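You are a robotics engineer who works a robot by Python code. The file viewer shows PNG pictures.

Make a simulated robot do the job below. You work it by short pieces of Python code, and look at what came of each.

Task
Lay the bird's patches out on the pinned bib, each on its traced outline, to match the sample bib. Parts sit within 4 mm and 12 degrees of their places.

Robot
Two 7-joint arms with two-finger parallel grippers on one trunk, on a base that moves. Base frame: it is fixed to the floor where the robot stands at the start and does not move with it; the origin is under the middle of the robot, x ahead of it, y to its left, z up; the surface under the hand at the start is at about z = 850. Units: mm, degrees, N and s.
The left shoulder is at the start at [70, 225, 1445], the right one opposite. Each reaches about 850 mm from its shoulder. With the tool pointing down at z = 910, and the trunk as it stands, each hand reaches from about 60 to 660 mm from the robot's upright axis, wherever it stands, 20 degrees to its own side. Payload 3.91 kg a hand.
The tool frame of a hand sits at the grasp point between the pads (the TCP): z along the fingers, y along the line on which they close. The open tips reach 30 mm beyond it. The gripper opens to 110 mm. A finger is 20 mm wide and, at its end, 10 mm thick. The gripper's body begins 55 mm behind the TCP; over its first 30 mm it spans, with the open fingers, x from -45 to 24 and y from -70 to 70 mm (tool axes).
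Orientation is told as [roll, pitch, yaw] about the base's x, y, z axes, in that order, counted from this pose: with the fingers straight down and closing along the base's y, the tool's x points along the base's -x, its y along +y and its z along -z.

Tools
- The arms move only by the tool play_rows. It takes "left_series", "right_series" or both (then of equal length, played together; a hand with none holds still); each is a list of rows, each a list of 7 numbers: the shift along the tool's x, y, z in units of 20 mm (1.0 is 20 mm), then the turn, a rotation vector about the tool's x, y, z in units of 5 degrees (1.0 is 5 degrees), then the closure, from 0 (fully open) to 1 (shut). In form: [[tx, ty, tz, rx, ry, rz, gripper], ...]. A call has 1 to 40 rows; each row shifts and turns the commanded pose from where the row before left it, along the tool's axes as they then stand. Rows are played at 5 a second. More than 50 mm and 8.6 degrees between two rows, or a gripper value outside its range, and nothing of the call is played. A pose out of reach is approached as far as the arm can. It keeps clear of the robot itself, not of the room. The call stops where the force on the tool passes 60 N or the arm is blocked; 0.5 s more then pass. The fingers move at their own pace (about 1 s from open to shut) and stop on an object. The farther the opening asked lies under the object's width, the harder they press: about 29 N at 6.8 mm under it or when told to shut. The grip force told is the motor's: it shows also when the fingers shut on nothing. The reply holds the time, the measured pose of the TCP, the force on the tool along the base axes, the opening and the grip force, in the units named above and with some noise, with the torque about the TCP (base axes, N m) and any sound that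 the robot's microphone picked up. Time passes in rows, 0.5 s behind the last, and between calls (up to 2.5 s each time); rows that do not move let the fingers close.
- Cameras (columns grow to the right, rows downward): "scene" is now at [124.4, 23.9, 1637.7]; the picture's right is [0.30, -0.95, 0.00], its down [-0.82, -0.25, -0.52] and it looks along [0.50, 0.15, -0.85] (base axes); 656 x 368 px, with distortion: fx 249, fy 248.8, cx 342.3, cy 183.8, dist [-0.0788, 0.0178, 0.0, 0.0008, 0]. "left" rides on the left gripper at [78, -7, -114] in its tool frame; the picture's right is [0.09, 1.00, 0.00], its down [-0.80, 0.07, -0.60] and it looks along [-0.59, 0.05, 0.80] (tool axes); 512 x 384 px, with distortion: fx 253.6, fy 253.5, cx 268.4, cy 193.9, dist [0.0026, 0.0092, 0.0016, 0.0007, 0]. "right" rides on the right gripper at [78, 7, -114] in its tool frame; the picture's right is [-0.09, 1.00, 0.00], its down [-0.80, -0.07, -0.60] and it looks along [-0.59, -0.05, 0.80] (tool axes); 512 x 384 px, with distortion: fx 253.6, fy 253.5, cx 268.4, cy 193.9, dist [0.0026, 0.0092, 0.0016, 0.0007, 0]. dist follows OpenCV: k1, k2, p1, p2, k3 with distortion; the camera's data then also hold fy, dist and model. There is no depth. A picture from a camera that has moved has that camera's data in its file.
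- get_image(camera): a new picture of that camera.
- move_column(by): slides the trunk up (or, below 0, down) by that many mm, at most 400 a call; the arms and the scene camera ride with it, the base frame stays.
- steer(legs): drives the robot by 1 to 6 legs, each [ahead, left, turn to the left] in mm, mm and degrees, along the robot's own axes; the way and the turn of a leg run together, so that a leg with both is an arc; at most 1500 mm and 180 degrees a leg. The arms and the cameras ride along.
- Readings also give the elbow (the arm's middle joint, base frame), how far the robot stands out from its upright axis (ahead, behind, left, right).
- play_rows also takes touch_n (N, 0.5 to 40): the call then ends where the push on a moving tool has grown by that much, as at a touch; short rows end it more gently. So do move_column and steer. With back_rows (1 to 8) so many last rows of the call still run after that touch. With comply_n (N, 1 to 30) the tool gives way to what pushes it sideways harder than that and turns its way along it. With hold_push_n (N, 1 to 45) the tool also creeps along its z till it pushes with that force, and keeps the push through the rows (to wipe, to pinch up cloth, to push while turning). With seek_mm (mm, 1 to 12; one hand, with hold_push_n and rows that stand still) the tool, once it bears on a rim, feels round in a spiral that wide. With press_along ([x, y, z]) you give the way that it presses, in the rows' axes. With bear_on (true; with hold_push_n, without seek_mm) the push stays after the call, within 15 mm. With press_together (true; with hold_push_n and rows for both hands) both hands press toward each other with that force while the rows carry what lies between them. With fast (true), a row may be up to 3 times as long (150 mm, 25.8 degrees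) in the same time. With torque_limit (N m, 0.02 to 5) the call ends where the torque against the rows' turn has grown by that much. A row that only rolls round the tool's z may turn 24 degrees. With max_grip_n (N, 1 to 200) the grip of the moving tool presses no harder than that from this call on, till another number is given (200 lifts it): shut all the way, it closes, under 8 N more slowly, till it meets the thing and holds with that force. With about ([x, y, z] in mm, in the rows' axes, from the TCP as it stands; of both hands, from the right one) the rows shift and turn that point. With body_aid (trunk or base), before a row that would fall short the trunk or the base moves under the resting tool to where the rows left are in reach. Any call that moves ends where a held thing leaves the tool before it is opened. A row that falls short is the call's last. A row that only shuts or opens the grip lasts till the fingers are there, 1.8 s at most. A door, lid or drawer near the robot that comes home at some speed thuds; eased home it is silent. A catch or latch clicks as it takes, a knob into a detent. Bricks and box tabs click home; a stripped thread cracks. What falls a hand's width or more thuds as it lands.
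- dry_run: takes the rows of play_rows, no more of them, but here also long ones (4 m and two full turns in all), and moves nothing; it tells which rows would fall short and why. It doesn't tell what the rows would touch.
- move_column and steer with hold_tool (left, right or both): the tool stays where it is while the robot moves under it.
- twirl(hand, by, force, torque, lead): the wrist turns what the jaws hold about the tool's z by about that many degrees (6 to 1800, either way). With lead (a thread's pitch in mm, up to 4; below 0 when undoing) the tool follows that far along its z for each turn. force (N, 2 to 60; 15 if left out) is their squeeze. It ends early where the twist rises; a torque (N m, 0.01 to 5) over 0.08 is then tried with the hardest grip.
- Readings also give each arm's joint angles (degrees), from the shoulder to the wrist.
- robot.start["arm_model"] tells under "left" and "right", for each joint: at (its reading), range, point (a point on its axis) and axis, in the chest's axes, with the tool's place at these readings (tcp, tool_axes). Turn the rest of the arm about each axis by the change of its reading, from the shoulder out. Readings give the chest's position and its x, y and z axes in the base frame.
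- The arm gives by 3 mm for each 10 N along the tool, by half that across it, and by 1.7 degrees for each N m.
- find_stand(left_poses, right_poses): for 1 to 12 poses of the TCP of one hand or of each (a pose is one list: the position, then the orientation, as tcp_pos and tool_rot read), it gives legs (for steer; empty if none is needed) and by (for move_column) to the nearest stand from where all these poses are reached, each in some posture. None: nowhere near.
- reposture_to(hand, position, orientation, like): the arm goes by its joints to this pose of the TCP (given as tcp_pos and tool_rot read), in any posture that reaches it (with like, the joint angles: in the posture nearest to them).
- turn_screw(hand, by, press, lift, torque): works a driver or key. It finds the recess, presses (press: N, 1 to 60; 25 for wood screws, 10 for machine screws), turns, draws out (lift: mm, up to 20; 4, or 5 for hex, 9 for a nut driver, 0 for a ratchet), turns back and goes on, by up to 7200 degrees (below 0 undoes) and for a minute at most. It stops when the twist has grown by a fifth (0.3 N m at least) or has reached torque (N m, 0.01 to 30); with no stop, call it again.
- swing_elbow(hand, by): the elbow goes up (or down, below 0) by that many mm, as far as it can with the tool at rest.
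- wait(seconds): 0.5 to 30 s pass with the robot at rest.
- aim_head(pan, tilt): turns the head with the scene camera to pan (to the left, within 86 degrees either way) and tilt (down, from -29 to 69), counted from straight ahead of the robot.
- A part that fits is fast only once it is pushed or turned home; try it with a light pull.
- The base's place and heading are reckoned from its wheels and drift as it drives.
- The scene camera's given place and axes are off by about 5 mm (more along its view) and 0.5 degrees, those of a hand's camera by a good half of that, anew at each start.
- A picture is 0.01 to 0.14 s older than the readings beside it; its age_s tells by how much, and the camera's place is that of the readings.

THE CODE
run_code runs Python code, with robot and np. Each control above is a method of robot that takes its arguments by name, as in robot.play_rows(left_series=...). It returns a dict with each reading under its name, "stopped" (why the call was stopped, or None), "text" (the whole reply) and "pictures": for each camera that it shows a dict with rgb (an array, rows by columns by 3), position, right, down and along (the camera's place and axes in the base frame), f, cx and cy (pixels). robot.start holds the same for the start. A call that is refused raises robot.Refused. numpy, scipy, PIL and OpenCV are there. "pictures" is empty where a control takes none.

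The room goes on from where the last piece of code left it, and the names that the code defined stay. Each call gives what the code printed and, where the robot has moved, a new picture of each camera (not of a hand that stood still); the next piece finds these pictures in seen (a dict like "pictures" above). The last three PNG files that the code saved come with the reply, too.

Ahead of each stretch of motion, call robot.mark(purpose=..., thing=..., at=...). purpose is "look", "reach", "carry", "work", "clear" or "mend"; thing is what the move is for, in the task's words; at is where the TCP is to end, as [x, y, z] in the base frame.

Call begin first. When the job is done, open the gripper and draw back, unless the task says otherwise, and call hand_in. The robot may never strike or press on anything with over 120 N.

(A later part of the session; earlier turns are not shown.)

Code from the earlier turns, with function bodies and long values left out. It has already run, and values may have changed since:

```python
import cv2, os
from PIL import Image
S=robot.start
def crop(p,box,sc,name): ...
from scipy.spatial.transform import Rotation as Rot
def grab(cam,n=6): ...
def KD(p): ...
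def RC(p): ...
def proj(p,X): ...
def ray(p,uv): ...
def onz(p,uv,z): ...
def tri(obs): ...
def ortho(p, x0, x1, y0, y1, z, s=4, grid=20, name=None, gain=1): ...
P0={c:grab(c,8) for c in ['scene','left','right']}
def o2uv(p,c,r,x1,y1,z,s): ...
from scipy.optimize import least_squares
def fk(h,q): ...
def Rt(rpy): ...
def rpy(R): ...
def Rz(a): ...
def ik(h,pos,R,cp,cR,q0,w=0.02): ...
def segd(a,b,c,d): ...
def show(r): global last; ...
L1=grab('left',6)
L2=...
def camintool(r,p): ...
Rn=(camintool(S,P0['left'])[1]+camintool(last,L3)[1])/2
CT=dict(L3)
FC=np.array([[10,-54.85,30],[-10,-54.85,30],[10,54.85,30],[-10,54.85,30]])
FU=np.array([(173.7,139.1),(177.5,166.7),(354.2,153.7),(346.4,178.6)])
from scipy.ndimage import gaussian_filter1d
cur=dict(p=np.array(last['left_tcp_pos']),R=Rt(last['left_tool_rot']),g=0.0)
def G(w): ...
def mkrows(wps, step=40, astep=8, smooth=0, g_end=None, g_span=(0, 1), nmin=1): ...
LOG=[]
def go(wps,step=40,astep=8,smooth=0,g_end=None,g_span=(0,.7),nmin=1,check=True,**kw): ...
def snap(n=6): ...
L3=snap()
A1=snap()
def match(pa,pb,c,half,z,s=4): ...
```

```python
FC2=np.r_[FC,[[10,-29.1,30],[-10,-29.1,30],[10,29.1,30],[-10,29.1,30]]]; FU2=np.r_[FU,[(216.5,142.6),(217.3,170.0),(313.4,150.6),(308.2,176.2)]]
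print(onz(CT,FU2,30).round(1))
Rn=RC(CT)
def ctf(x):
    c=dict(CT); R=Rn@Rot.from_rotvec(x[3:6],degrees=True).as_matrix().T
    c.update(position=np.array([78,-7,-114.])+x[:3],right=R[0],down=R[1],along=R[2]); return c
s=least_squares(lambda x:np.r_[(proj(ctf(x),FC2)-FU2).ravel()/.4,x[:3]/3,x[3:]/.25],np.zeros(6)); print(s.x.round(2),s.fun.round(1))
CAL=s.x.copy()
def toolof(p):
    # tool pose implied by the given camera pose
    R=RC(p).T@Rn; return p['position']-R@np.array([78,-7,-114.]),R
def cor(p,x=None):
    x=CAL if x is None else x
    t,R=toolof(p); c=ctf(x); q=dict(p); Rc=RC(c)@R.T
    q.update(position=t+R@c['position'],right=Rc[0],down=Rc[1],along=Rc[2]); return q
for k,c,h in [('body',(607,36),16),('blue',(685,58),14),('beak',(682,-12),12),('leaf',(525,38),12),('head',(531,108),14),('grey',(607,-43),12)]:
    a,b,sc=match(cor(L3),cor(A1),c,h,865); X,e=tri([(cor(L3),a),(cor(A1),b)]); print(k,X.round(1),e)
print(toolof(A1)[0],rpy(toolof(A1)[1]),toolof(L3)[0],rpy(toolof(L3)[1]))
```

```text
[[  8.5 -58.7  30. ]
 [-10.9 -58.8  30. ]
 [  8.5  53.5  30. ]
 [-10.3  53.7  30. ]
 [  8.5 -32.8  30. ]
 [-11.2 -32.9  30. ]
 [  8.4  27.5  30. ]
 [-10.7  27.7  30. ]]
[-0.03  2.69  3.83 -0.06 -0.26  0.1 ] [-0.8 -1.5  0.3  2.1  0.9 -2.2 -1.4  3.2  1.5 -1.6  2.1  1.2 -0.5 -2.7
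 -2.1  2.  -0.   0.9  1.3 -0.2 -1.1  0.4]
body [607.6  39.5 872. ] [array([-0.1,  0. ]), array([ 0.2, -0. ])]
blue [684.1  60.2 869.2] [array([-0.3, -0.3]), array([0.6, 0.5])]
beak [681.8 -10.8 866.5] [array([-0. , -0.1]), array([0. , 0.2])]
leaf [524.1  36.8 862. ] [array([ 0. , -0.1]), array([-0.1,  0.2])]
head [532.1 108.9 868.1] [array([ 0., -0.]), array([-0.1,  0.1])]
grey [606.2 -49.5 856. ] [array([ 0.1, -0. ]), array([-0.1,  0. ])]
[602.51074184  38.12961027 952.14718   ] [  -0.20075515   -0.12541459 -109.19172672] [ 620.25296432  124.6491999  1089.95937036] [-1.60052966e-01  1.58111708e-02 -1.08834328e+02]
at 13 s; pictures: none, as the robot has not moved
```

```python
from scipy import ndimage as ndi
def hsvmask(im,h0,h1,smin,vmin=40):
    h=cv2.cvtColor(im,cv2.COLOR_RGB2HSV).astype(int); H=h[...,0]*2
    m=((H>=h0)&(H<=h1)) if h0<h1 else ((H>=h0)|(H<=h1))
    return m&(h[...,1]>=smin)&(h[...,2]>=vmin)
def shape(P):
    m=cv2.moments(P.astype(np.float32)); c=np.array([m['m10'],m['m01']])/m['m00']
    a=0.5*np.arctan2(2*m['mu11'],m['mu20']-m['mu02']); u=np.array([np.cos(a),np.sin(a)]); v=np.array([-u[1],u[0]])
    U=(P-c)@u;V=(P-c)@v
    return dict(c=c,a=np.degrees(a),L=np.ptp(U),W=np.ptp(V),box=c+u*(U.max()+U.min())/2+v*(V.max()+V.min())/2,area=m['m00'],P=P)
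def ps(k,s): print(k,'c',s['c'].round(1),'box',s['box'].round(1),'ang %.1f L %.1f W %.1f area %.0f'%(s['a'],s['L'],s['W'],s['area']))
def blob(p,c,half,z,hs,name=None,s=8,gain=1.2):
    im=ortho(p,c[0]-half,c[0]+half,c[1]-half,c[1]+half,z,s)
    m=hsvmask(im,*hs) if not callable(hs) else hs(im)
    m=ndi.binary_opening(m,iterations=2)
    lab,n=ndi.label(ndi.binary_closing(m,iterations=8)); k=1+np.argmax(ndi.sum(m,lab,range(1,n+1)))
    pts=np.argwhere((lab==k)&m)[:,::-1].astype(np.int32); hull=cv2.convexHull(pts)
    P=np.c_[c[0]+half-(hull[:,0,1]+.5)/s,c[1]+half-(hull[:,0,0]+.5)/s]
    if name:
        o=np.clip(im*gain,0,255).astype(np.uint8); cv2.polylines(o,[hull],True,(255,255,0),1); Image.fromarray(o).save(name)
    return shape(P)
HS=dict(body=(335,2,125),head=(310,355,95),beak=(37,60,160),leaf=(70,150,60),teal=(160,200,80),purple=(250,295,80))
b=blob(cor(A1),(607,36),46,868,HS['body'],'a.png');ps('body',b)
ps('bodyL3',blob(cor(L3),(607,36),46,868,HS['body']))
seeds0=dict(body=(532,530),head=(574,510),beak=(578,481),purple=(568,578),teal=(548,594),leafL=(514,579),leafR=(526,476),branch=(503,526))
def outline(p,c,z,half=50,s=6,rmax=None,ref=None):
    # ridge of the purple line along rays from c
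    im=ortho(p,c[0]-half,c[0]+half,c[1]-half,c[1]+half,z,s).astype(float)
    f=ndi.gaussian_filter((im[...,2]+1)/(im[...,0]+1),2); base=np.median(f[int(half*s)-12:int(half*s)+12,int(half*s)-12:int(half*s)+12])
    P=[]
    for a in np.radians(np.arange(0,360,1.5)):
        r=np.arange(1,half-2,.1); v=ndi.map_coordinates(f,[(half-r*np.cos(a))*s-.5,(half-r*np.sin(a))*s-.5],order=1)-base
        i=np.argmax(v>.08)
        while i+1<len(v) and v[i+1]>v[i]: i+=1
        P.append([c[0]+r[i]*np.cos(a),c[1]+r[i]*np.sin(a)])
    return shape(np.array(P))
O0={k:outline(cor(P0['left']),c,862) for k,c in seeds0.items()}
for k in O0: ps(k,O0[k])
for k,c in [('beak',(578,478)),('leafR',(526,476))]:
    a,b_,sc=match(cor(P0['left']),cor(L1),c,10,862); print(k,tri([(cor(P0['left']),a),(cor(L1),b_)]),sc)
```

```text
body c [610.3  45. ] box [610.6  45.9] ang 50.9 L 68.1 W 38.0 area 1799
bodyL3 c [610.1  38.4] box [607.6  39.5] ang 68.5 L 73.6 W 39.6 area 2235
body c [534.5 530.5] box [532.7 530.7] ang -83.6 L 77.8 W 43.9 area 2434
head c [571.1 509.1] box [570.7 508.6] ang -66.2 L 39.9 W 41.5 area 960
beak c [568.7 482.5] box [560.  482.2] ang 12.3 L 51.0 W 28.6 area 328
purple c [567.9 578.6] box [567.9 578.7] ang 26.1 L 37.3 W 17.8 area 478
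teal c [548.6 594.1] box [548.7 594.2] ang 84.0 L 37.8 W 17.3 area 456
leafL c [515.3 579.4] box [515.3 579.4] ang 50.4 L 28.3 W 15.7 area 327
leafR c [523.8 486.4] box [520.1 493.8] ang -66.0 L 58.0 W 18.6 area 457
branch c [504.7 527. ] box [504.9 528. ] ang -83.5 L 75.9 W 13.5 area 818
beak (array([574.03091283, 475.92491857, 873.19988053]), [array([0. , 0.1]), array([-0.2, -0. ])]) 0.9661514
leafR (array([522.88951238, 473.68178955, 874.64620753]), [array([0. , 0.1]), array([-0.1, -0. ])]) 0.95558625
at 13 s; pictures: a.png
```

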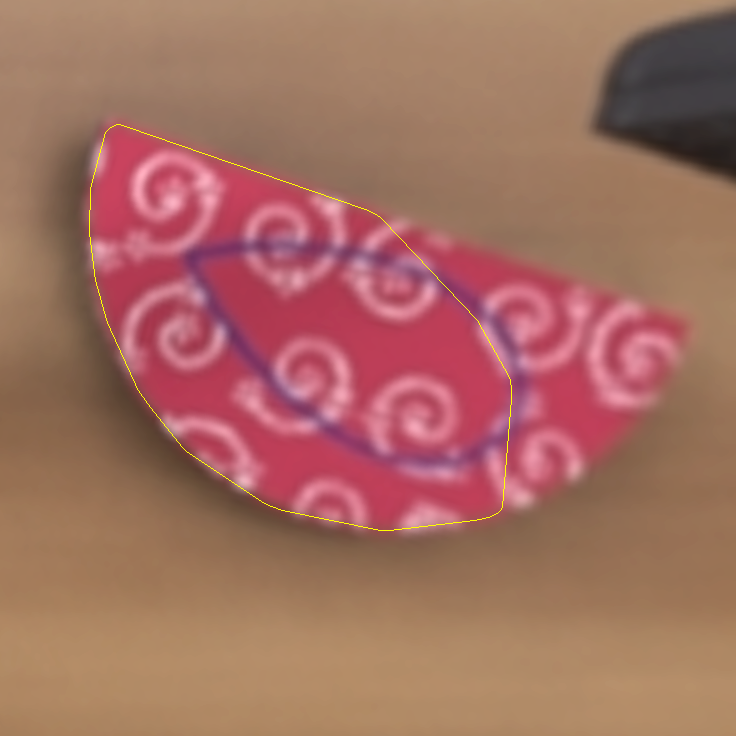

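```python
HS['body']=(255,2,35)
b=blob(cor(A1),(607,36),46,868,HS['body']);ps('body',b)
def meas(p): return (toolof(p)[0]+p['tcp'])/2
def sync(p):
    cur['p']=meas(p); print('meas',cur['p'].round(1),'read',p['tcp'],'cam',toolof(p)[0].round(1),rpy(toolof(p)[1]).round(2))
sync(A1)
robot.mark(purpose='reach',thing='body patch',at=[607.3,38.3,895.5])
r=go([([607.3,38.3,904],[0,0,-109.2])],step=20)
A2=snap(); sync(A2)
ps('body',blob(cor(A2),(607,36),46,868,HS['body'],'a.png'))
for k,c,h in [('body',(611,42),12),('blue',(685,58),14),('head',(531,100),10),('leaf',(525,38),12)]:
    try:
        a,b_,sc=match(cor(A1),cor(A2),c,h,866); X,e=tri([(cor(A1),a),(cor(A2),b_)]); print(k,X.round(1),e,sc)
    except Exception as ex: print(k,ex)
```

```text
body c [610.   37.8] box [607.2  38.9] ang 70.6 L 77.6 W 39.5 area 2415
meas [602.6  38.1 952. ] read [602.7  38.  951.8] cam [602.5  38.1 952.1] [  -0.2    -0.13 -109.19]
t 14.0 stop None pos [609.0, 37.7, 903.1] rot [-0.2, 0.1, -109.3] F [-0.3, -0.4, -1.0] w 58.2 gf 0.1 q [91.2, 51.6, -121.7, 96.9, -59.3, -2.8, 58.7] el [545.5, 274.7, 1316.2] chest [77.3, 49.0, 1324.5]
  >> left joints allow a turn about the tool's z of: [240.0, -120.0]
   cmd [607.3  38.3 904. ] rows 4 cam 
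meas [609.4  37.3 903.6] read [609.   37.7 903.1] cam [609.7  36.8 904.1] [-1.9000e-01 -6.0000e-02 -1.0937e+02]
body c [612.2  37.6] box [609.5  38.5] ang 70.5 L 77.1 W 39.2 area 2382
body [611.5  39.7 861. ] [array([1.2, 0.3]), array([-1.4, -0.4])] 0.960261
blue [680.8  62.6 881.3] [array([ 0.8, -0.8]), array([-1.1,  0.9])] 0.9933745
head [525.   98.9 853.3] [array([0.2, 0.4]), array([-0.3, -0.4])] 0.9782235
leaf [517.2  31.4 850.1] [array([0.5, 0.4]), array([-0.7, -0.5])] 0.95659816
at 14 s; pictures: scene, left, a.png
```

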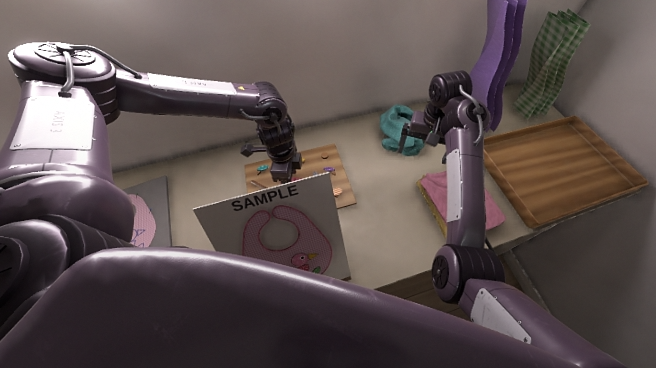

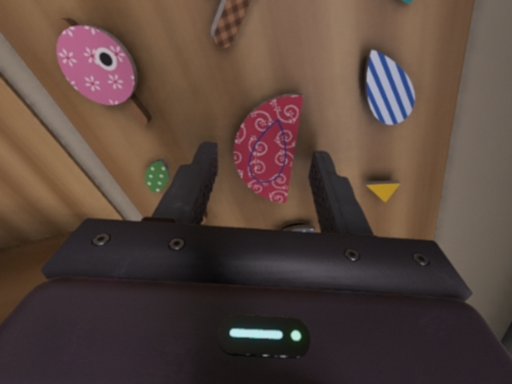

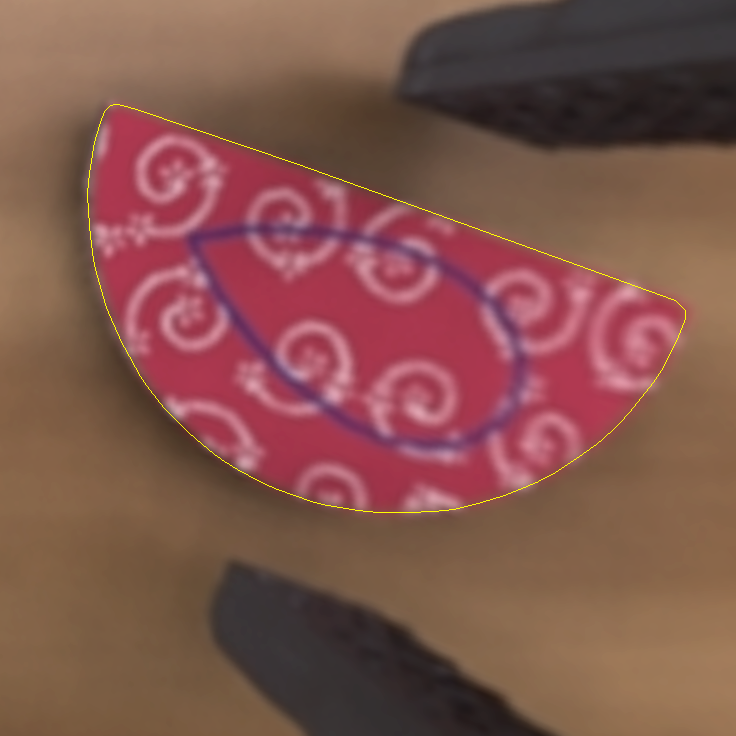

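```python
def cc(p,t=None,R=None):
    t=p['cmd'] if t is None else t; R=p['cmdR'] if R is None else R
    c=ctf(CAL); q=dict(p); Rc=RC(c)@R.T
    q.update(position=t+R@c['position'],right=Rc[0],down=Rc[1],along=Rc[2]); return q
A2['cmd']=np.array([608.7,38.2,902.]); cur['p']=A2['cmd'].copy()
def ecc(pa,pb,c,half,z,poly=None,s=4,blur=(3,3),mode=cv2.MOTION_AFFINE,cb=None):
    cb=c if cb is None else cb
    a=ortho(pa,c[0]-half,c[0]+half,c[1]-half,c[1]+half,z,s)[...,1].astype(np.float32)
    b=ortho(pb,cb[0]-half,cb[0]+half,cb[1]-half,cb[1]+half,z,s)[...,1].astype(np.float32)
    a=ndi.gaussian_filter(a,blur[0]);b=ndi.gaussian_filter(b,blur[1])
    m=np.ones(a.shape,np.uint8)
    if poly is not None:
        m[:]=0; cv2.fillPoly(m,[np.int32(np.c_[(c[1]+half-poly[:,1])*s,(c[0]+half-poly[:,0])*s])],1)
    W=np.eye(2,3,dtype=np.float32)
    e,W=cv2.findTransformECC(a,b,W,mode,(3,200,1e-7),m,1)
    mid=np.array([half*s-.5,half*s-.5]); d=(W[:,:2]@mid+W[:,2]-mid)/s
    return e,W[:,:2],-d[::-1]
b=blob(cc(A2),(607,36),46,866,HS['body']);ps('b',b)
for pa,pb,bl in [(L3,A2,(1,5)),(A1,A2,(3,3.5)),(L3,A1,(1,4.5))]:
    e,W,d=ecc(cc(pa),cc(pb),b['c'],46,866,b['P'],blur=bl); k=np.sqrt(np.linalg.det(W))
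    za,zb=cc(pa)['position'][2],cc(pb)['position'][2]
    zz=np.linspace(850,880,301); kk=((zb-866)/(zb-zz))/((za-866)/(za-zz)); print(round(e,3),W.round(4).tolist(),d.round(2),'z',zz[np.argmin(abs(kk-k))])
crop(np.clip(A2['rgb']*1.5,0,255).astype(np.uint8),(30,0,330,210),4,'a.png')
```

```text
b c [611.3  39. ] box [608.6  39.9] ang 70.7 L 77.0 W 39.2 area 2379
0.925 [[0.9803000092506409, 0.004999999888241291], [0.00430000014603138, 0.9896000027656555]] [1.55 1.81] z 862.0
0.953 [[0.9955000281333923, -0.0024999999441206455], [0.003599999938160181, 0.9948999881744385]] [-0.66  1.17] z 863.1
0.919 [[0.9883000254631042, 0.0066999997943639755], [0.00019999999494757503, 0.9958999752998352]] [2.23 0.66] z 862.3
at 14 s; pictures: a.png
```

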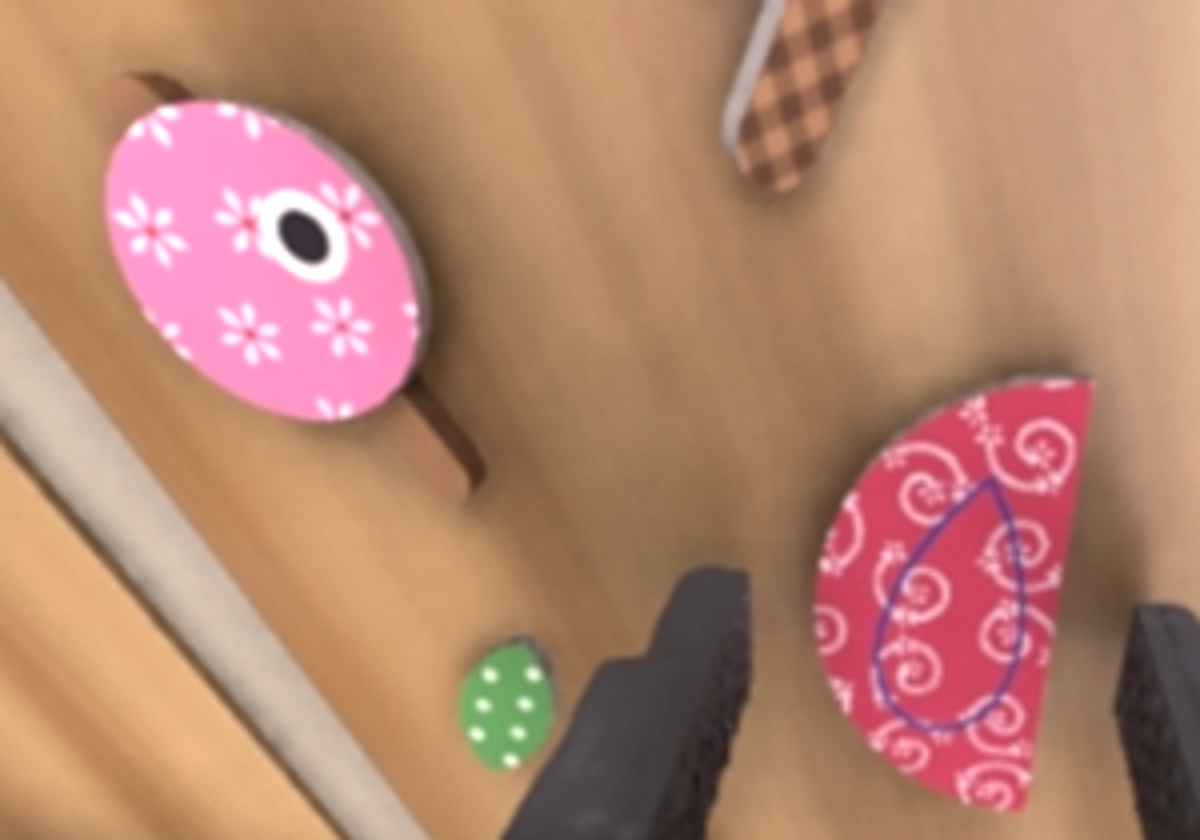

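```python
views=[L2,L3,A1,A2]
feat={'head':((532,109),17),'blue':((684,59),24),'beak':((682,-10),15),'body':((611,39),30),'leaf':((524,38),15)}
obs=[]
for j,(k,(c,h)) in enumerate(feat.items()):
    z=863 if k=='leaf' else 867
    for i,v in enumerate(views):
        if v is A1: d=np.zeros(2);e=1
        else: e,W,d=ecc(cor(A1),cor(v),c,h,z,blur={0:(7,1),1:(4.5,1),3:(2,3)}[i],mode=cv2.MOTION_TRANSLATION)
        obs.append((i,j,proj(cor(v),[c[0]+d[0],c[1]+d[1],z]))); print(k,i,round(e,2),d.round(2),end=' | ')
    print()
def res(x):
    r=[];cams=[]
    for i,v in enumerate(views):
        t,R=toolof(v); cams.append(cc(v,t+x[6*i:6*i+3],Rot.from_rotvec(x[6*i+3:6*i+6],degrees=True).as_matrix()@R)); r+=list(x[6*i:6*i+3]/.7)+list(x[6*i+3:6*i+6]/.15)
    X=x[24:].reshape(-1,3)
    for i,j,uv in obs: r+=list((proj(cams[i],X[j])-uv)/.15)
    r+=list((X[:4,2]-X[:4,2].mean())/.2)
    return np.array(r)
x0=np.r_[np.zeros(24),np.ravel([[*c,867] for c,h in feat.values()])]
s=least_squares(res,x0,loss='soft_l1'); print(s.x[:24].reshape(4,6).round(2),s.x[24:].reshape(-1,3).round(1),s.cost)
```

```text
head 0 0.91 [0.96 0.01] | head 1 0.96 [ 0.02 -0.4 ] | head 2 1 [0. 0.] | head 3 0.92 [ 2.62 -0.36] | 
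blue 0 0.89 [1.02 0.04] | blue 1 0.94 [ 0.22 -0.84] | blue 2 1 [0. 0.] | blue 3 0.98 [ 1.96 -0.61] | 
beak 0 0.96 [ 1.17 -0.02] | beak 1 0.96 [ 0.3  -0.42] | beak 2 1 [0. 0.] | beak 3 0.99 [ 1.8  -0.45] | 
body 0 0.84 [ 1.1  -0.18] | body 1 0.89 [ 0.19 -0.62] | body 2 1 [0. 0.] | body 3 0.65 [ 1.94 -0.33] | 
leaf 0 0.79 [1.29 0.17] | leaf 1 0.78 [-0.11 -0.3 ] | leaf 2 1 [0. 0.] | leaf 3 0.94 [2.91 0.41] | 
[[-0.08 -0.04  0.17 -0.02  0.04 -0.05]
 [ 0.25  0.15 -0.31  0.01 -0.07  0.01]
 [ 0.53 -0.34 -0.16  0.03 -0.1  -0.02]
 [-1.09  0.2   0.29  0.    0.23  0.08]] [[532.6 108.7 866.5]
 [684.8  58.6 866.6]
 [682.8 -10.5 866.5]
 [611.6  38.5 866.6]
 [524.1  37.4 861.5]] 5.6246764868787675
at 14 s; pictures: none, as the robot has not moved
```

```python
robot.mark(purpose='reach',thing='body patch',at=[608.3,38.7,892])
r=go([([608.3,38.7,890],[0,0,-109.2])],step=6,g_end=G(50),max_grip_n=10)
A3=snap()
def grip(g,n=1,**kw):
    r=robot.play_rows(left_series=[[0,0,0,0,0,0,g]]*n,**kw); cur['g']=g; show(r); return r
r=grip(1.0,max_grip_n=10)
A4=snap()
def tv(p):
    # picture in a frame in which the tool stands at (0,0,30), yaw 0: tips at z=0
    return cc(p,np.array([0,0,30.]),Rt([0,0,0]))
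for p in (A3,A4): ps('held',blob(tv(p),(0,0),46,4,HS['body'],'a.png'))
crop(np.clip(A4['rgb']*1.5,0,255).astype(np.uint8),(190,85,340,225),7,'b.png')
```

```text
t 15.5 stop None pos [607.6, 38.8, 890.9] rot [0.0, 0.0, -109.2] F [0.4, -0.1, 0.7] w 49.2 gf 0.0 q [89.5, 51.2, -122.0, 96.1, -57.5, -3.8, 58.2] el [541.8, 273.8, 1310.2] chest [77.1, 48.9, 1324.5]
  >> left joints allow a turn about the tool's z of: [240.0, -120.0]
   cmd [608.3  38.7 890. ] rows 4 cam 
t 17.0 stop None pos [608.0, 38.2, 890.2] rot [0.0, 0.1, -109.2] F [-0.2, -0.4, -0.6] w 38.2 gf 8.5 q [89.4, 51.0, -121.9, 95.9, -57.7, -3.8, 58.3] el [543.5, 275.7, 1310.7] chest [76.9, 49.1, 1324.5]
  >> left joints allow a turn about the tool's z of: [240.0, -120.0]
held c [0.6 3.5] box [0.5 0.6] ang -0.3 L 78.9 W 40.6 area 2504
held c [2.3 0.9] box [-1.3 -0.6] ang -7.3 L 79.3 W 50.3 area 2857
at 17 s; pictures: scene, left, a.png, b.png
```

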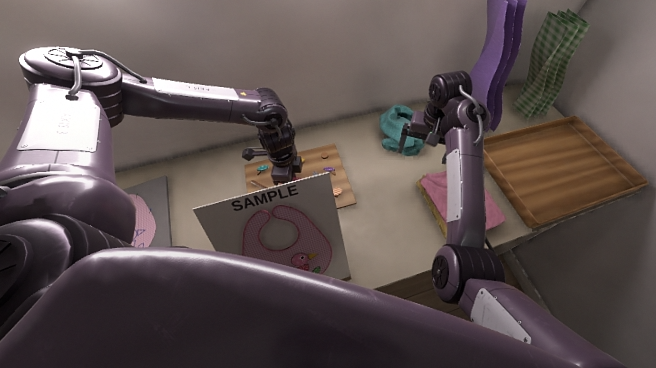

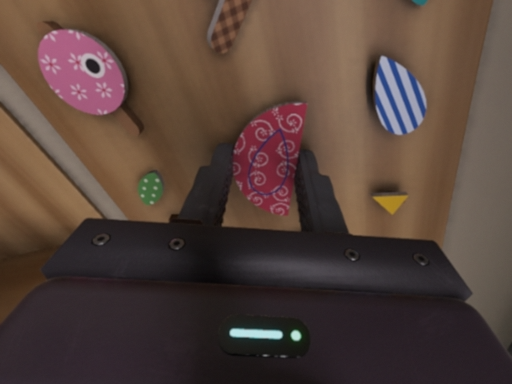

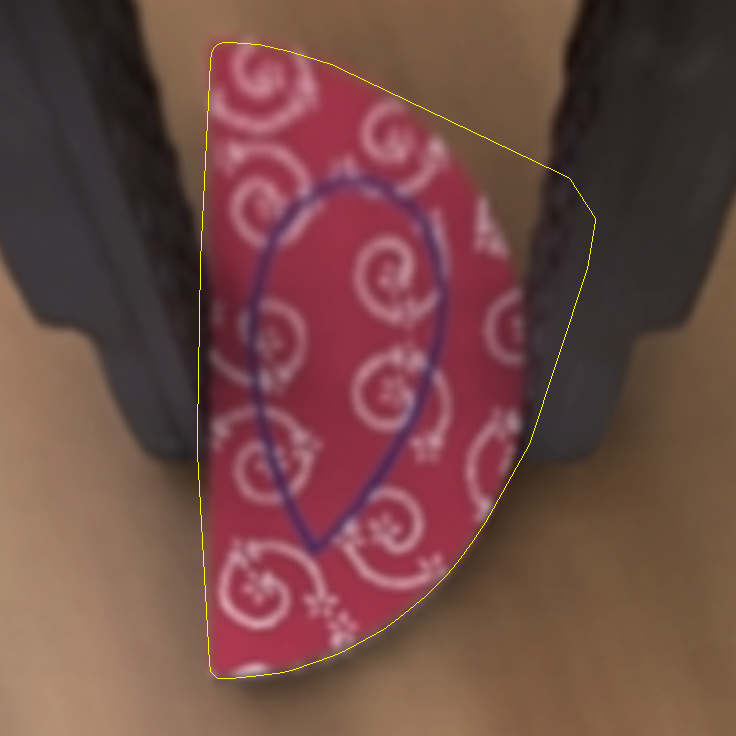

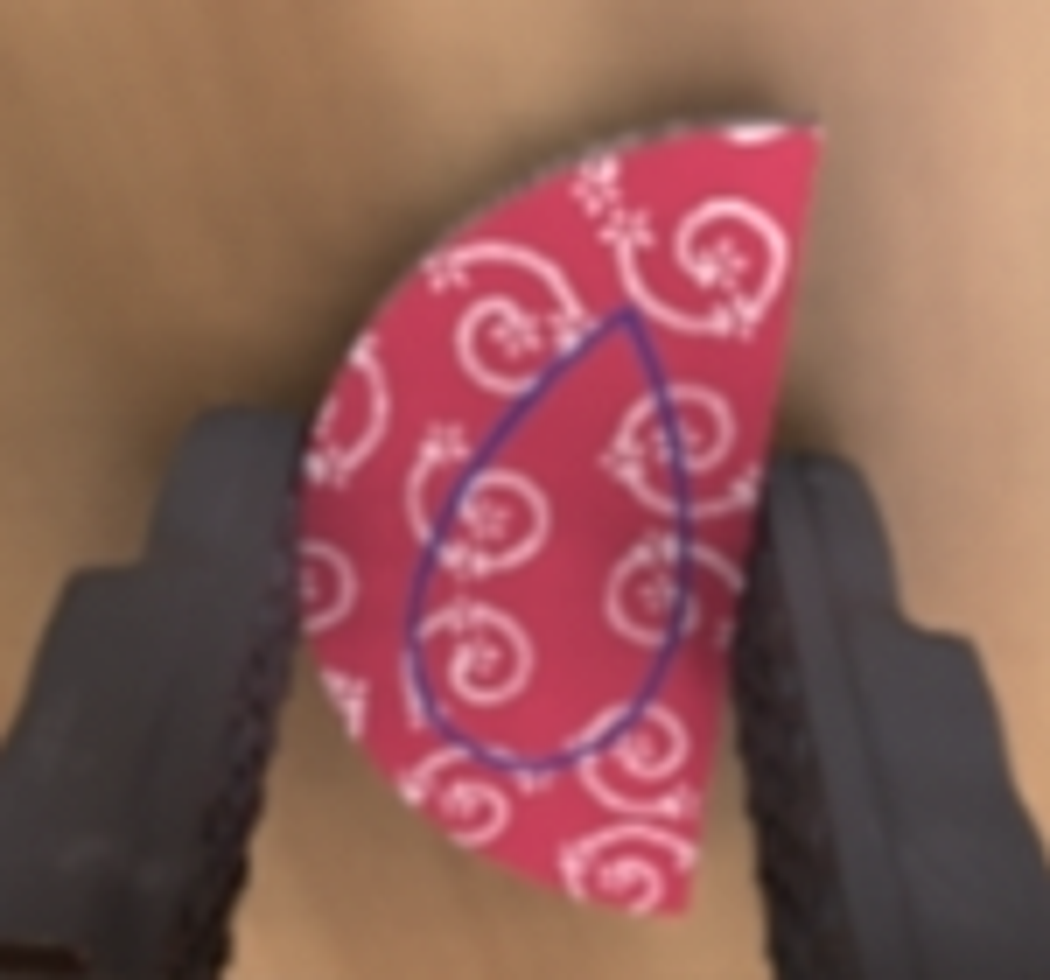

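```python
def rigid(A,B):
    ca,cb=A.mean(0),B.mean(0); H=(A-ca).T@(B-cb); a=np.arctan2(H[0,1]-H[1,0],H[0,0]+H[1,1]); R=Rz(np.degrees(a))[:2,:2]; return R,cb-R@ca,np.degrees(a)
A=[];B=[]
for k,c,h in [('head',(534,104),34),('beak',(684,-14),22),('body',(611,34),52),('teal',(690,112),30)]:
    A.append(blob(cor(P0['left']),c,h,866.5,HS[k])['c']);B.append(blob(cor(L3),c,h,866.5,HS[k])['c'])
A,B=np.array(A),np.array(B);print(B-A); Rd,td,ad=rigid(A,B); print(ad, Rd@np.array([531,529.5])+td)
tp=Rd@np.array([531,529.5])+td
robot.mark(purpose='carry',thing='body patch',at=[float(tp[0]),float(tp[1]),895])
r=go([([608,39,960],[0,0,-109]),([590,280,985],[0,0,-97]),([tp[0],tp[1],975],[0,0,-83])],smooth=.7)
B1=snap(8); ortho(cor(B1),450,650,430,660,862,5,name='a.png',gain=1.2)
```

```text
[[ 0.29431772  2.46467015]
 [ 1.48494067  4.99824609]
 [-0.28896592  4.18419091]
 [-0.31516807  5.29737122]]
0.8056714279626002 [524.66831327 532.31257594]
t 20.7 stop None pos [525.4, 533.6, 977.6] rot [0.1, -0.1, -83.3] F [0.0, 0.1, 0.1] w 38.2 gf 8.5 q [76.6, 126.7, -103.0, 94.2, -65.5, 6.3, 8.2] el [258.4, 500.3, 1357.9] chest [74.8, 51.6, 1323.9]
  >> left joints allow a turn about the tool's z of: [250.0, -170.0]
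   cmd [524.7 532.3 975. ] rows 16 cam
at 21 s; pictures: scene, left, a.png
```

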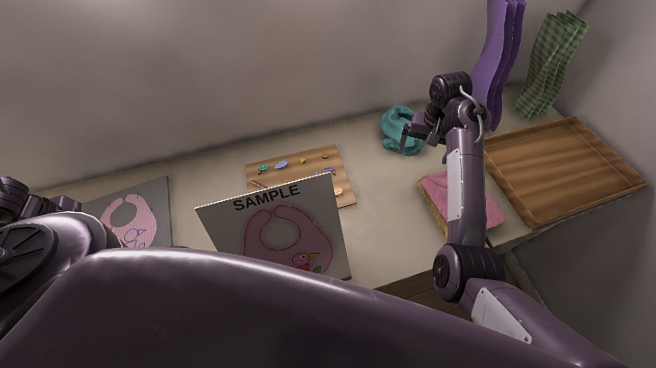

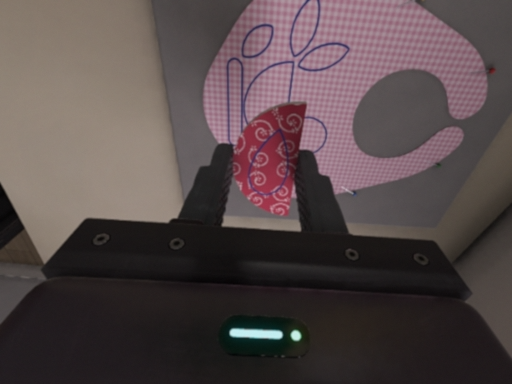

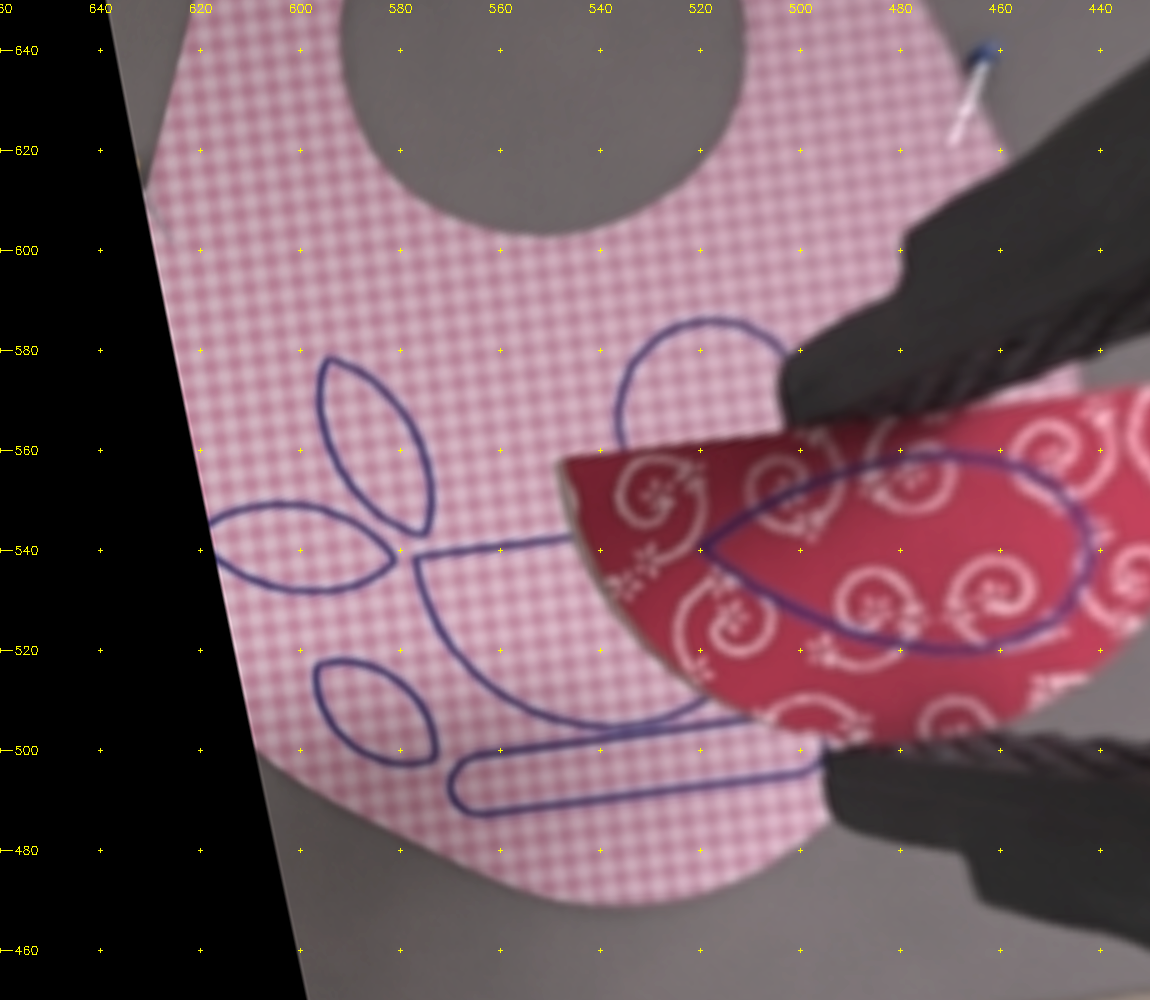

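```python
BX=(455,655,425,645); SR=4
def linef(im):
    im=im.astype(np.float32); return (im[...,2]+1)/(im[...,0]+1)
REF=ortho(cor(P0['left']),*BX,862,SR)
def xy2px(P): P=np.atleast_2d(P); return np.c_[(BX[3]-P[:,1])*SR-.5,(BX[1]-P[:,0])*SR-.5]
def px2xy(U): U=np.atleast_2d(U); return np.c_[BX[1]-(U[:,1]+.5)/SR,BX[3]-(U[:,0]+.5)/SR]
def ridge(im,sig,thr):
    f=im[...,0].astype(float); f=f/ndi.gaussian_filter(ndi.grey_closing(f,size=(17,17)),4)
    g=[ndi.gaussian_filter(f,sig,order=o) for o in [(0,1),(1,0),(0,2),(1,1),(2,0)]]
    fx,fy,fxx,fxy,fyy=g; l=(fxx+fyy)/2+np.sqrt(((fxx-fyy)/2)**2+fxy**2); a=.5*np.arctan2(2*fxy,fxx-fyy)
    nx,ny=np.cos(a),np.sin(a); t=-(fx*nx+fy*ny)/(l+1e-9)
    lf=ndi.gaussian_filter(linef(im),1.5); lf=lf-ndi.grey_opening(lf,size=(17,17))
    m=(abs(t)<.55)&(l>0)&(ndi.gaussian_filter(f,1)<thr)&(lf>.07)
    r,c=np.nonzero(m); return px2xy(np.c_[c+(t*nx)[m],r+(t*ny)[m]]),np.c_[-ny[m],-nx[m]]
RP,RN=ridge(REF,2.5,.85); k=(RP[:,0]<598)&(RP[:,0]>488); RP,RN=RP[k],RN[k]
from scipy.spatial import cKDTree
RT=cKDTree(RP); C0=np.array([540,540.])
def r2w(T,P): return (np.asarray(P)-C0)@Rz(T[2])[:2,:2].T*T[3]+C0+T[:2]
def w2r(T,P): return (np.asarray(P)-C0-T[:2])@Rz(T[2])[:2,:2]/T[3]+C0
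def reg(p,z,T0,name=None,fix=None):
    im=ortho(p,*BX,z,SR); Q,QN=ridge(im,2,.75); T=np.array(T0,float)
    if fix: T[3]=fix
    for lim in [5,4,3,2,1.5,1,1,.8]:
        d,i=RT.query(w2r(T,Q)); k=(d<lim)&(abs((QN*RN[i]).sum(1))>.9)
        s=least_squares(lambda T:np.r_[((w2r(T,Q[k])-RP[i[k]])*RN[i[k]]).sum(1),(T[3]-fix)*1e5 if fix else 0],T,loss='soft_l1',f_scale=.3);T=s.x
    if name:
        o=np.clip(im*1.2,0,255).astype(np.uint8)
        for u in xy2px(r2w(T,RP))[::3]: cv2.circle(o,tuple(map(int,np.round(u))),0,(255,255,0))
        Image.fromarray(o).save(name)
    print('reg',T.round(4),k.sum(),'rms',s.fun.std().round(2)); return T
T1=reg(cor(B1),862,[-7,6,.8,1],'a.png')
def zfrom(k,za,zb,z0):
    zz=np.linspace(840,890,501); kk=((zb-z0)/(zb-zz))/((za-862)/(za-zz)); return zz[np.argmin(abs(kk-k))]
ZA=cor(P0['left'])['position'][2]
print(zfrom(T1[3],ZA,cor(B1)['position'][2],862),toolof(B1)[0])
HS['body']=(255,2,35,75)
ps('held',blob(tv(B1),(0,0),46,5.5,(330,2,130,60),'b.png'))
```

```text
code21:9: RuntimeWarning: invalid value encountered in divide
  f=im[...,0].astype(float); f=f/ndi.gaussian_filter(ndi.grey_closing(f,size=(17,17)),4)
reg [-8.0654  5.6195  0.1125  0.9946] 301 rms 0.15
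859.5 [524.92022416 531.65716384 977.72080906]
held c [-1.4  2.4] box [-1.7  0.6] ang -4.1 L 75.3 W 40.2 area 2212
at 21 s; pictures: a.png, b.png
```

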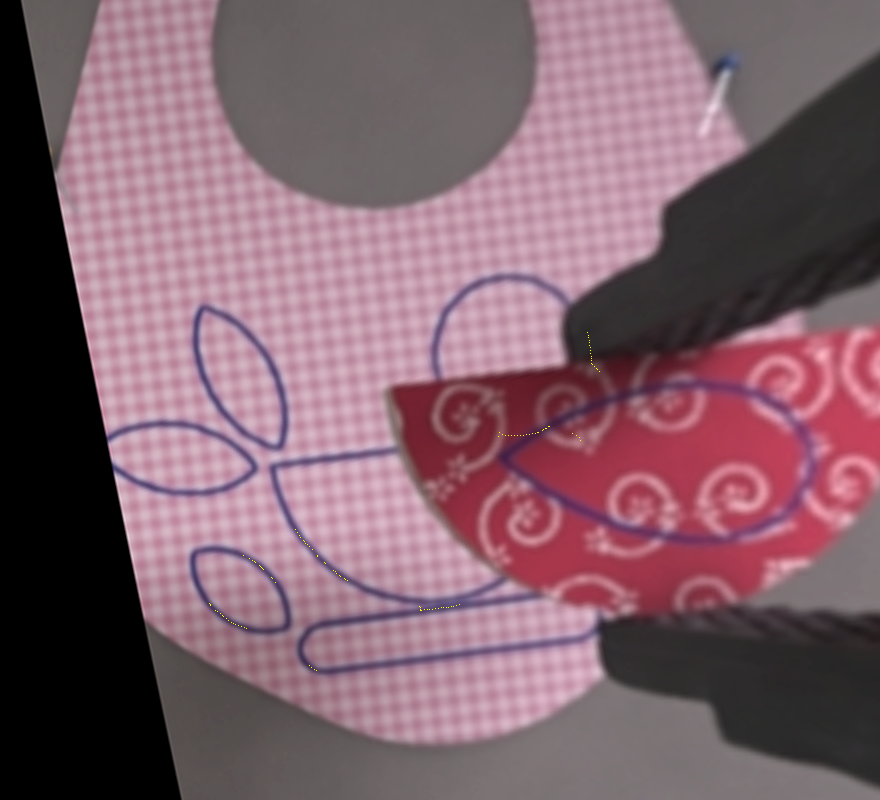

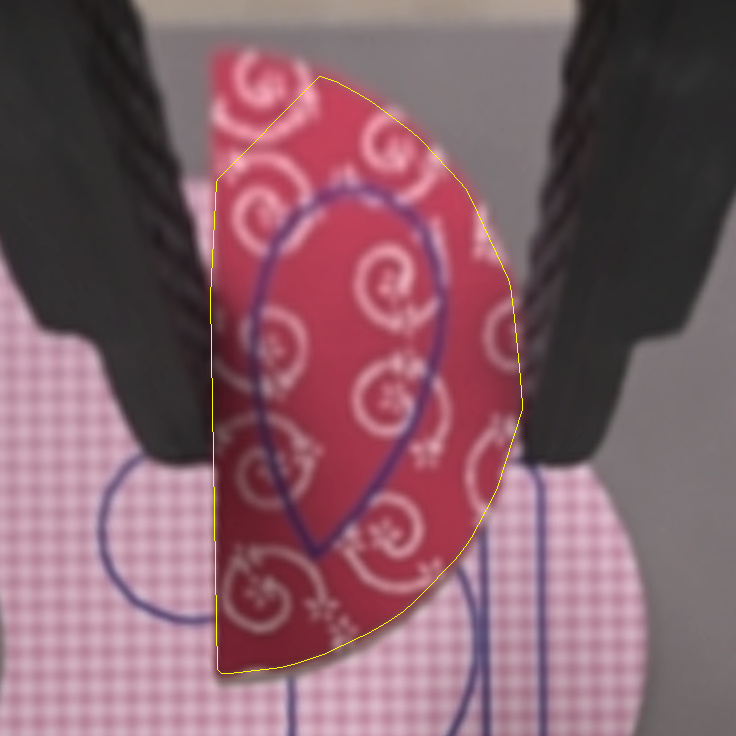

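```python
def ridge(im,sig,thr,lt=.07):
    f=im[...,0].astype(float)+1; f=f/ndi.gaussian_filter(ndi.grey_closing(f,size=(25,25)),4)
    g=[ndi.gaussian_filter(f,sig,order=o) for o in [(0,1),(1,0),(0,2),(1,1),(2,0)]]
    fx,fy,fxx,fxy,fyy=g; l=(fxx+fyy)/2+np.sqrt(((fxx-fyy)/2)**2+fxy**2); a=.5*np.arctan2(2*fxy,fxx-fyy)
    nx,ny=np.cos(a),np.sin(a); t=-(fx*nx+fy*ny)/(l+1e-9)
    lf=ndi.gaussian_filter(linef(im),1.5); lf=lf-ndi.grey_opening(lf,size=(25,25))
    m=(abs(t)<.55)&(l>0)&(ndi.gaussian_filter(f,1)<thr)&(lf>lt)
    r,c=np.nonzero(m); return px2xy(np.c_[c+(t*nx)[m],r+(t*ny)[m]]),np.c_[-ny[m],-nx[m]]
RP,RN=ridge(REF,2.5,.88,.04); k=(RP[:,0]<598)&(RP[:,0]>488); RP,RN=RP[k],RN[k]; RT=cKDTree(RP);print(len(RP))
T1=reg(cor(B1),862,[-8,6,.5,1],'a.png');print(zfrom(T1[3],ZA,cor(B1)['position'][2],862))
o=cv2.resize(np.clip(REF*1.3,0,255).astype(np.uint8),None,fx=1.5,fy=1.5)
for u in xy2px(RP): cv2.circle(o,tuple(map(int,np.round((u+.5)*1.5-.5))),0,(255,255,0))
Image.fromarray(o).save('b.png')
```

```text
3213
reg [-7.4671  5.808   0.8857  1.    ] 2030 rms 0.18
862.0
at 21 s; pictures: a.png, b.png
```

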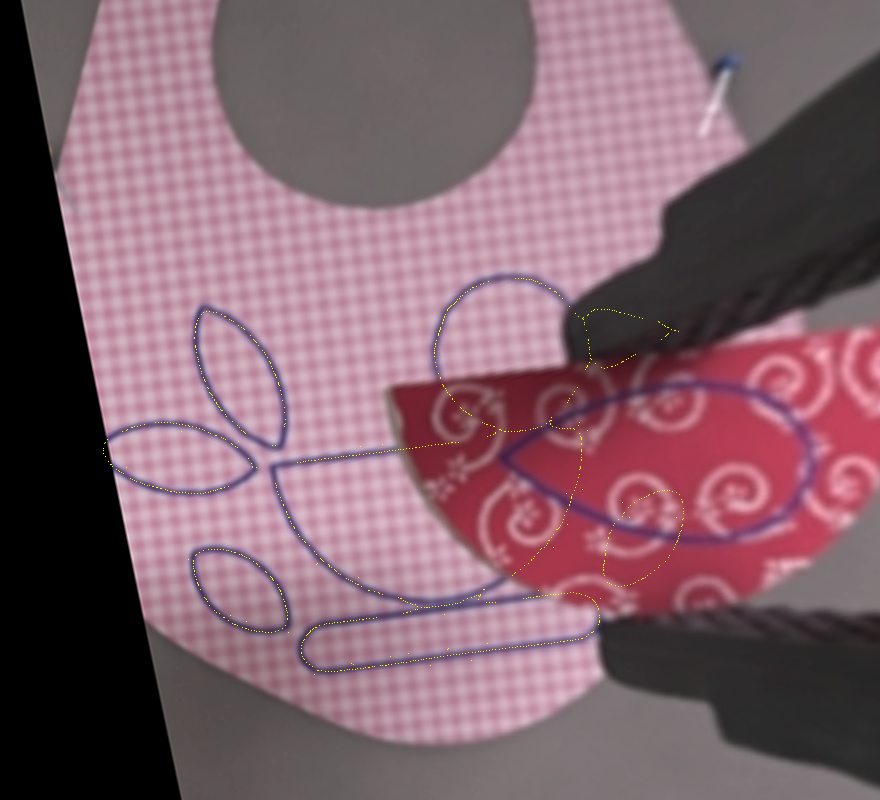

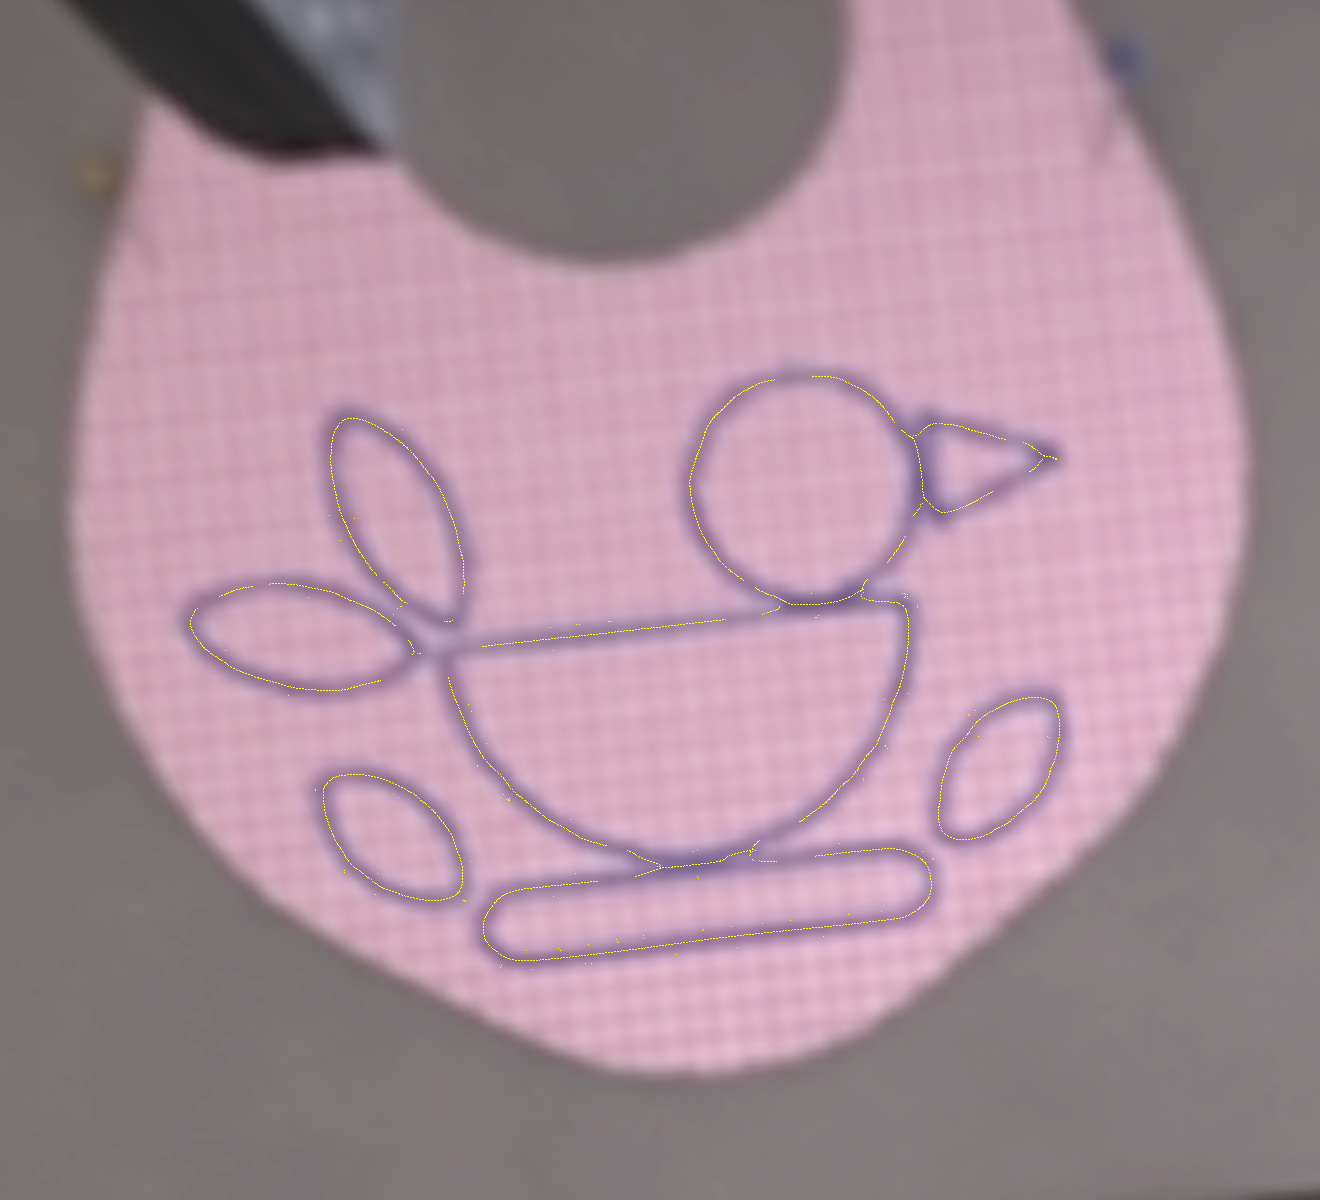

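```python
TG=dict(body=((531.5,530.3),-83.5))
def aim(p,T,k,hc,ha,ztip):
    # hc,ha: centre and angle of the held patch in the hand's frame (yaw 0). gives the command
    c=r2w(T,TG[k][0]); t,R=toolof(p); y=rpy(R)[2]
    dy=(TG[k][1]+T[2]-ha-y+180)%360-180
    goal=np.r_[c-Rz(y+dy)[:2,:2]@np.array(hc),ztip+30]
    print('goal',goal.round(1),'delta',(goal-t).round(1),'dyaw',round(dy,1)); return cur['p']+goal-t,cur['yaw']+dy
g,y=aim(B1,T1,'body',(1,0),.35,869)
r=go([(g,[0,0,y])],step=25)
B2=snap(); T2=reg(cor(B2),862,T1,'a.png'); print(zfrom(T2[3],ZA,cor(B2)['position'][2],862),toolof(B2)[0])
aim(B2,T2,'body',(1,0),.35,862.5)
```

```text
goal [524.1 537.  899. ] delta [ -0.9   5.3 -78.7] dyaw 0.3
t 22.0 stop None pos [525.0, 539.1, 897.9] rot [0.0, 0.4, -82.9] F [-0.4, -0.1, 0.4] w 38.2 gf 7.9 q [81.6, 119.4, -120.1, 86.7, -52.7, 5.7, 9.1] el [292.0, 499.2, 1335.0] chest [75.2, 51.5, 1323.8]
  >> left joints allow a turn about the tool's z of: [200.0, -180.0]
   cmd [523.8 537.6 896.3] rows 5 cam 
reg [-8.4077  8.202   0.8137  0.9975] 1992 rms 0.21
861.4 [524.57914375 538.43238736 899.67573986]
goal [523.1 539.4 892.5] delta [-1.4  1.  -7.2] dyaw -0.1
at 22 s; pictures: scene, left, a.png
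```

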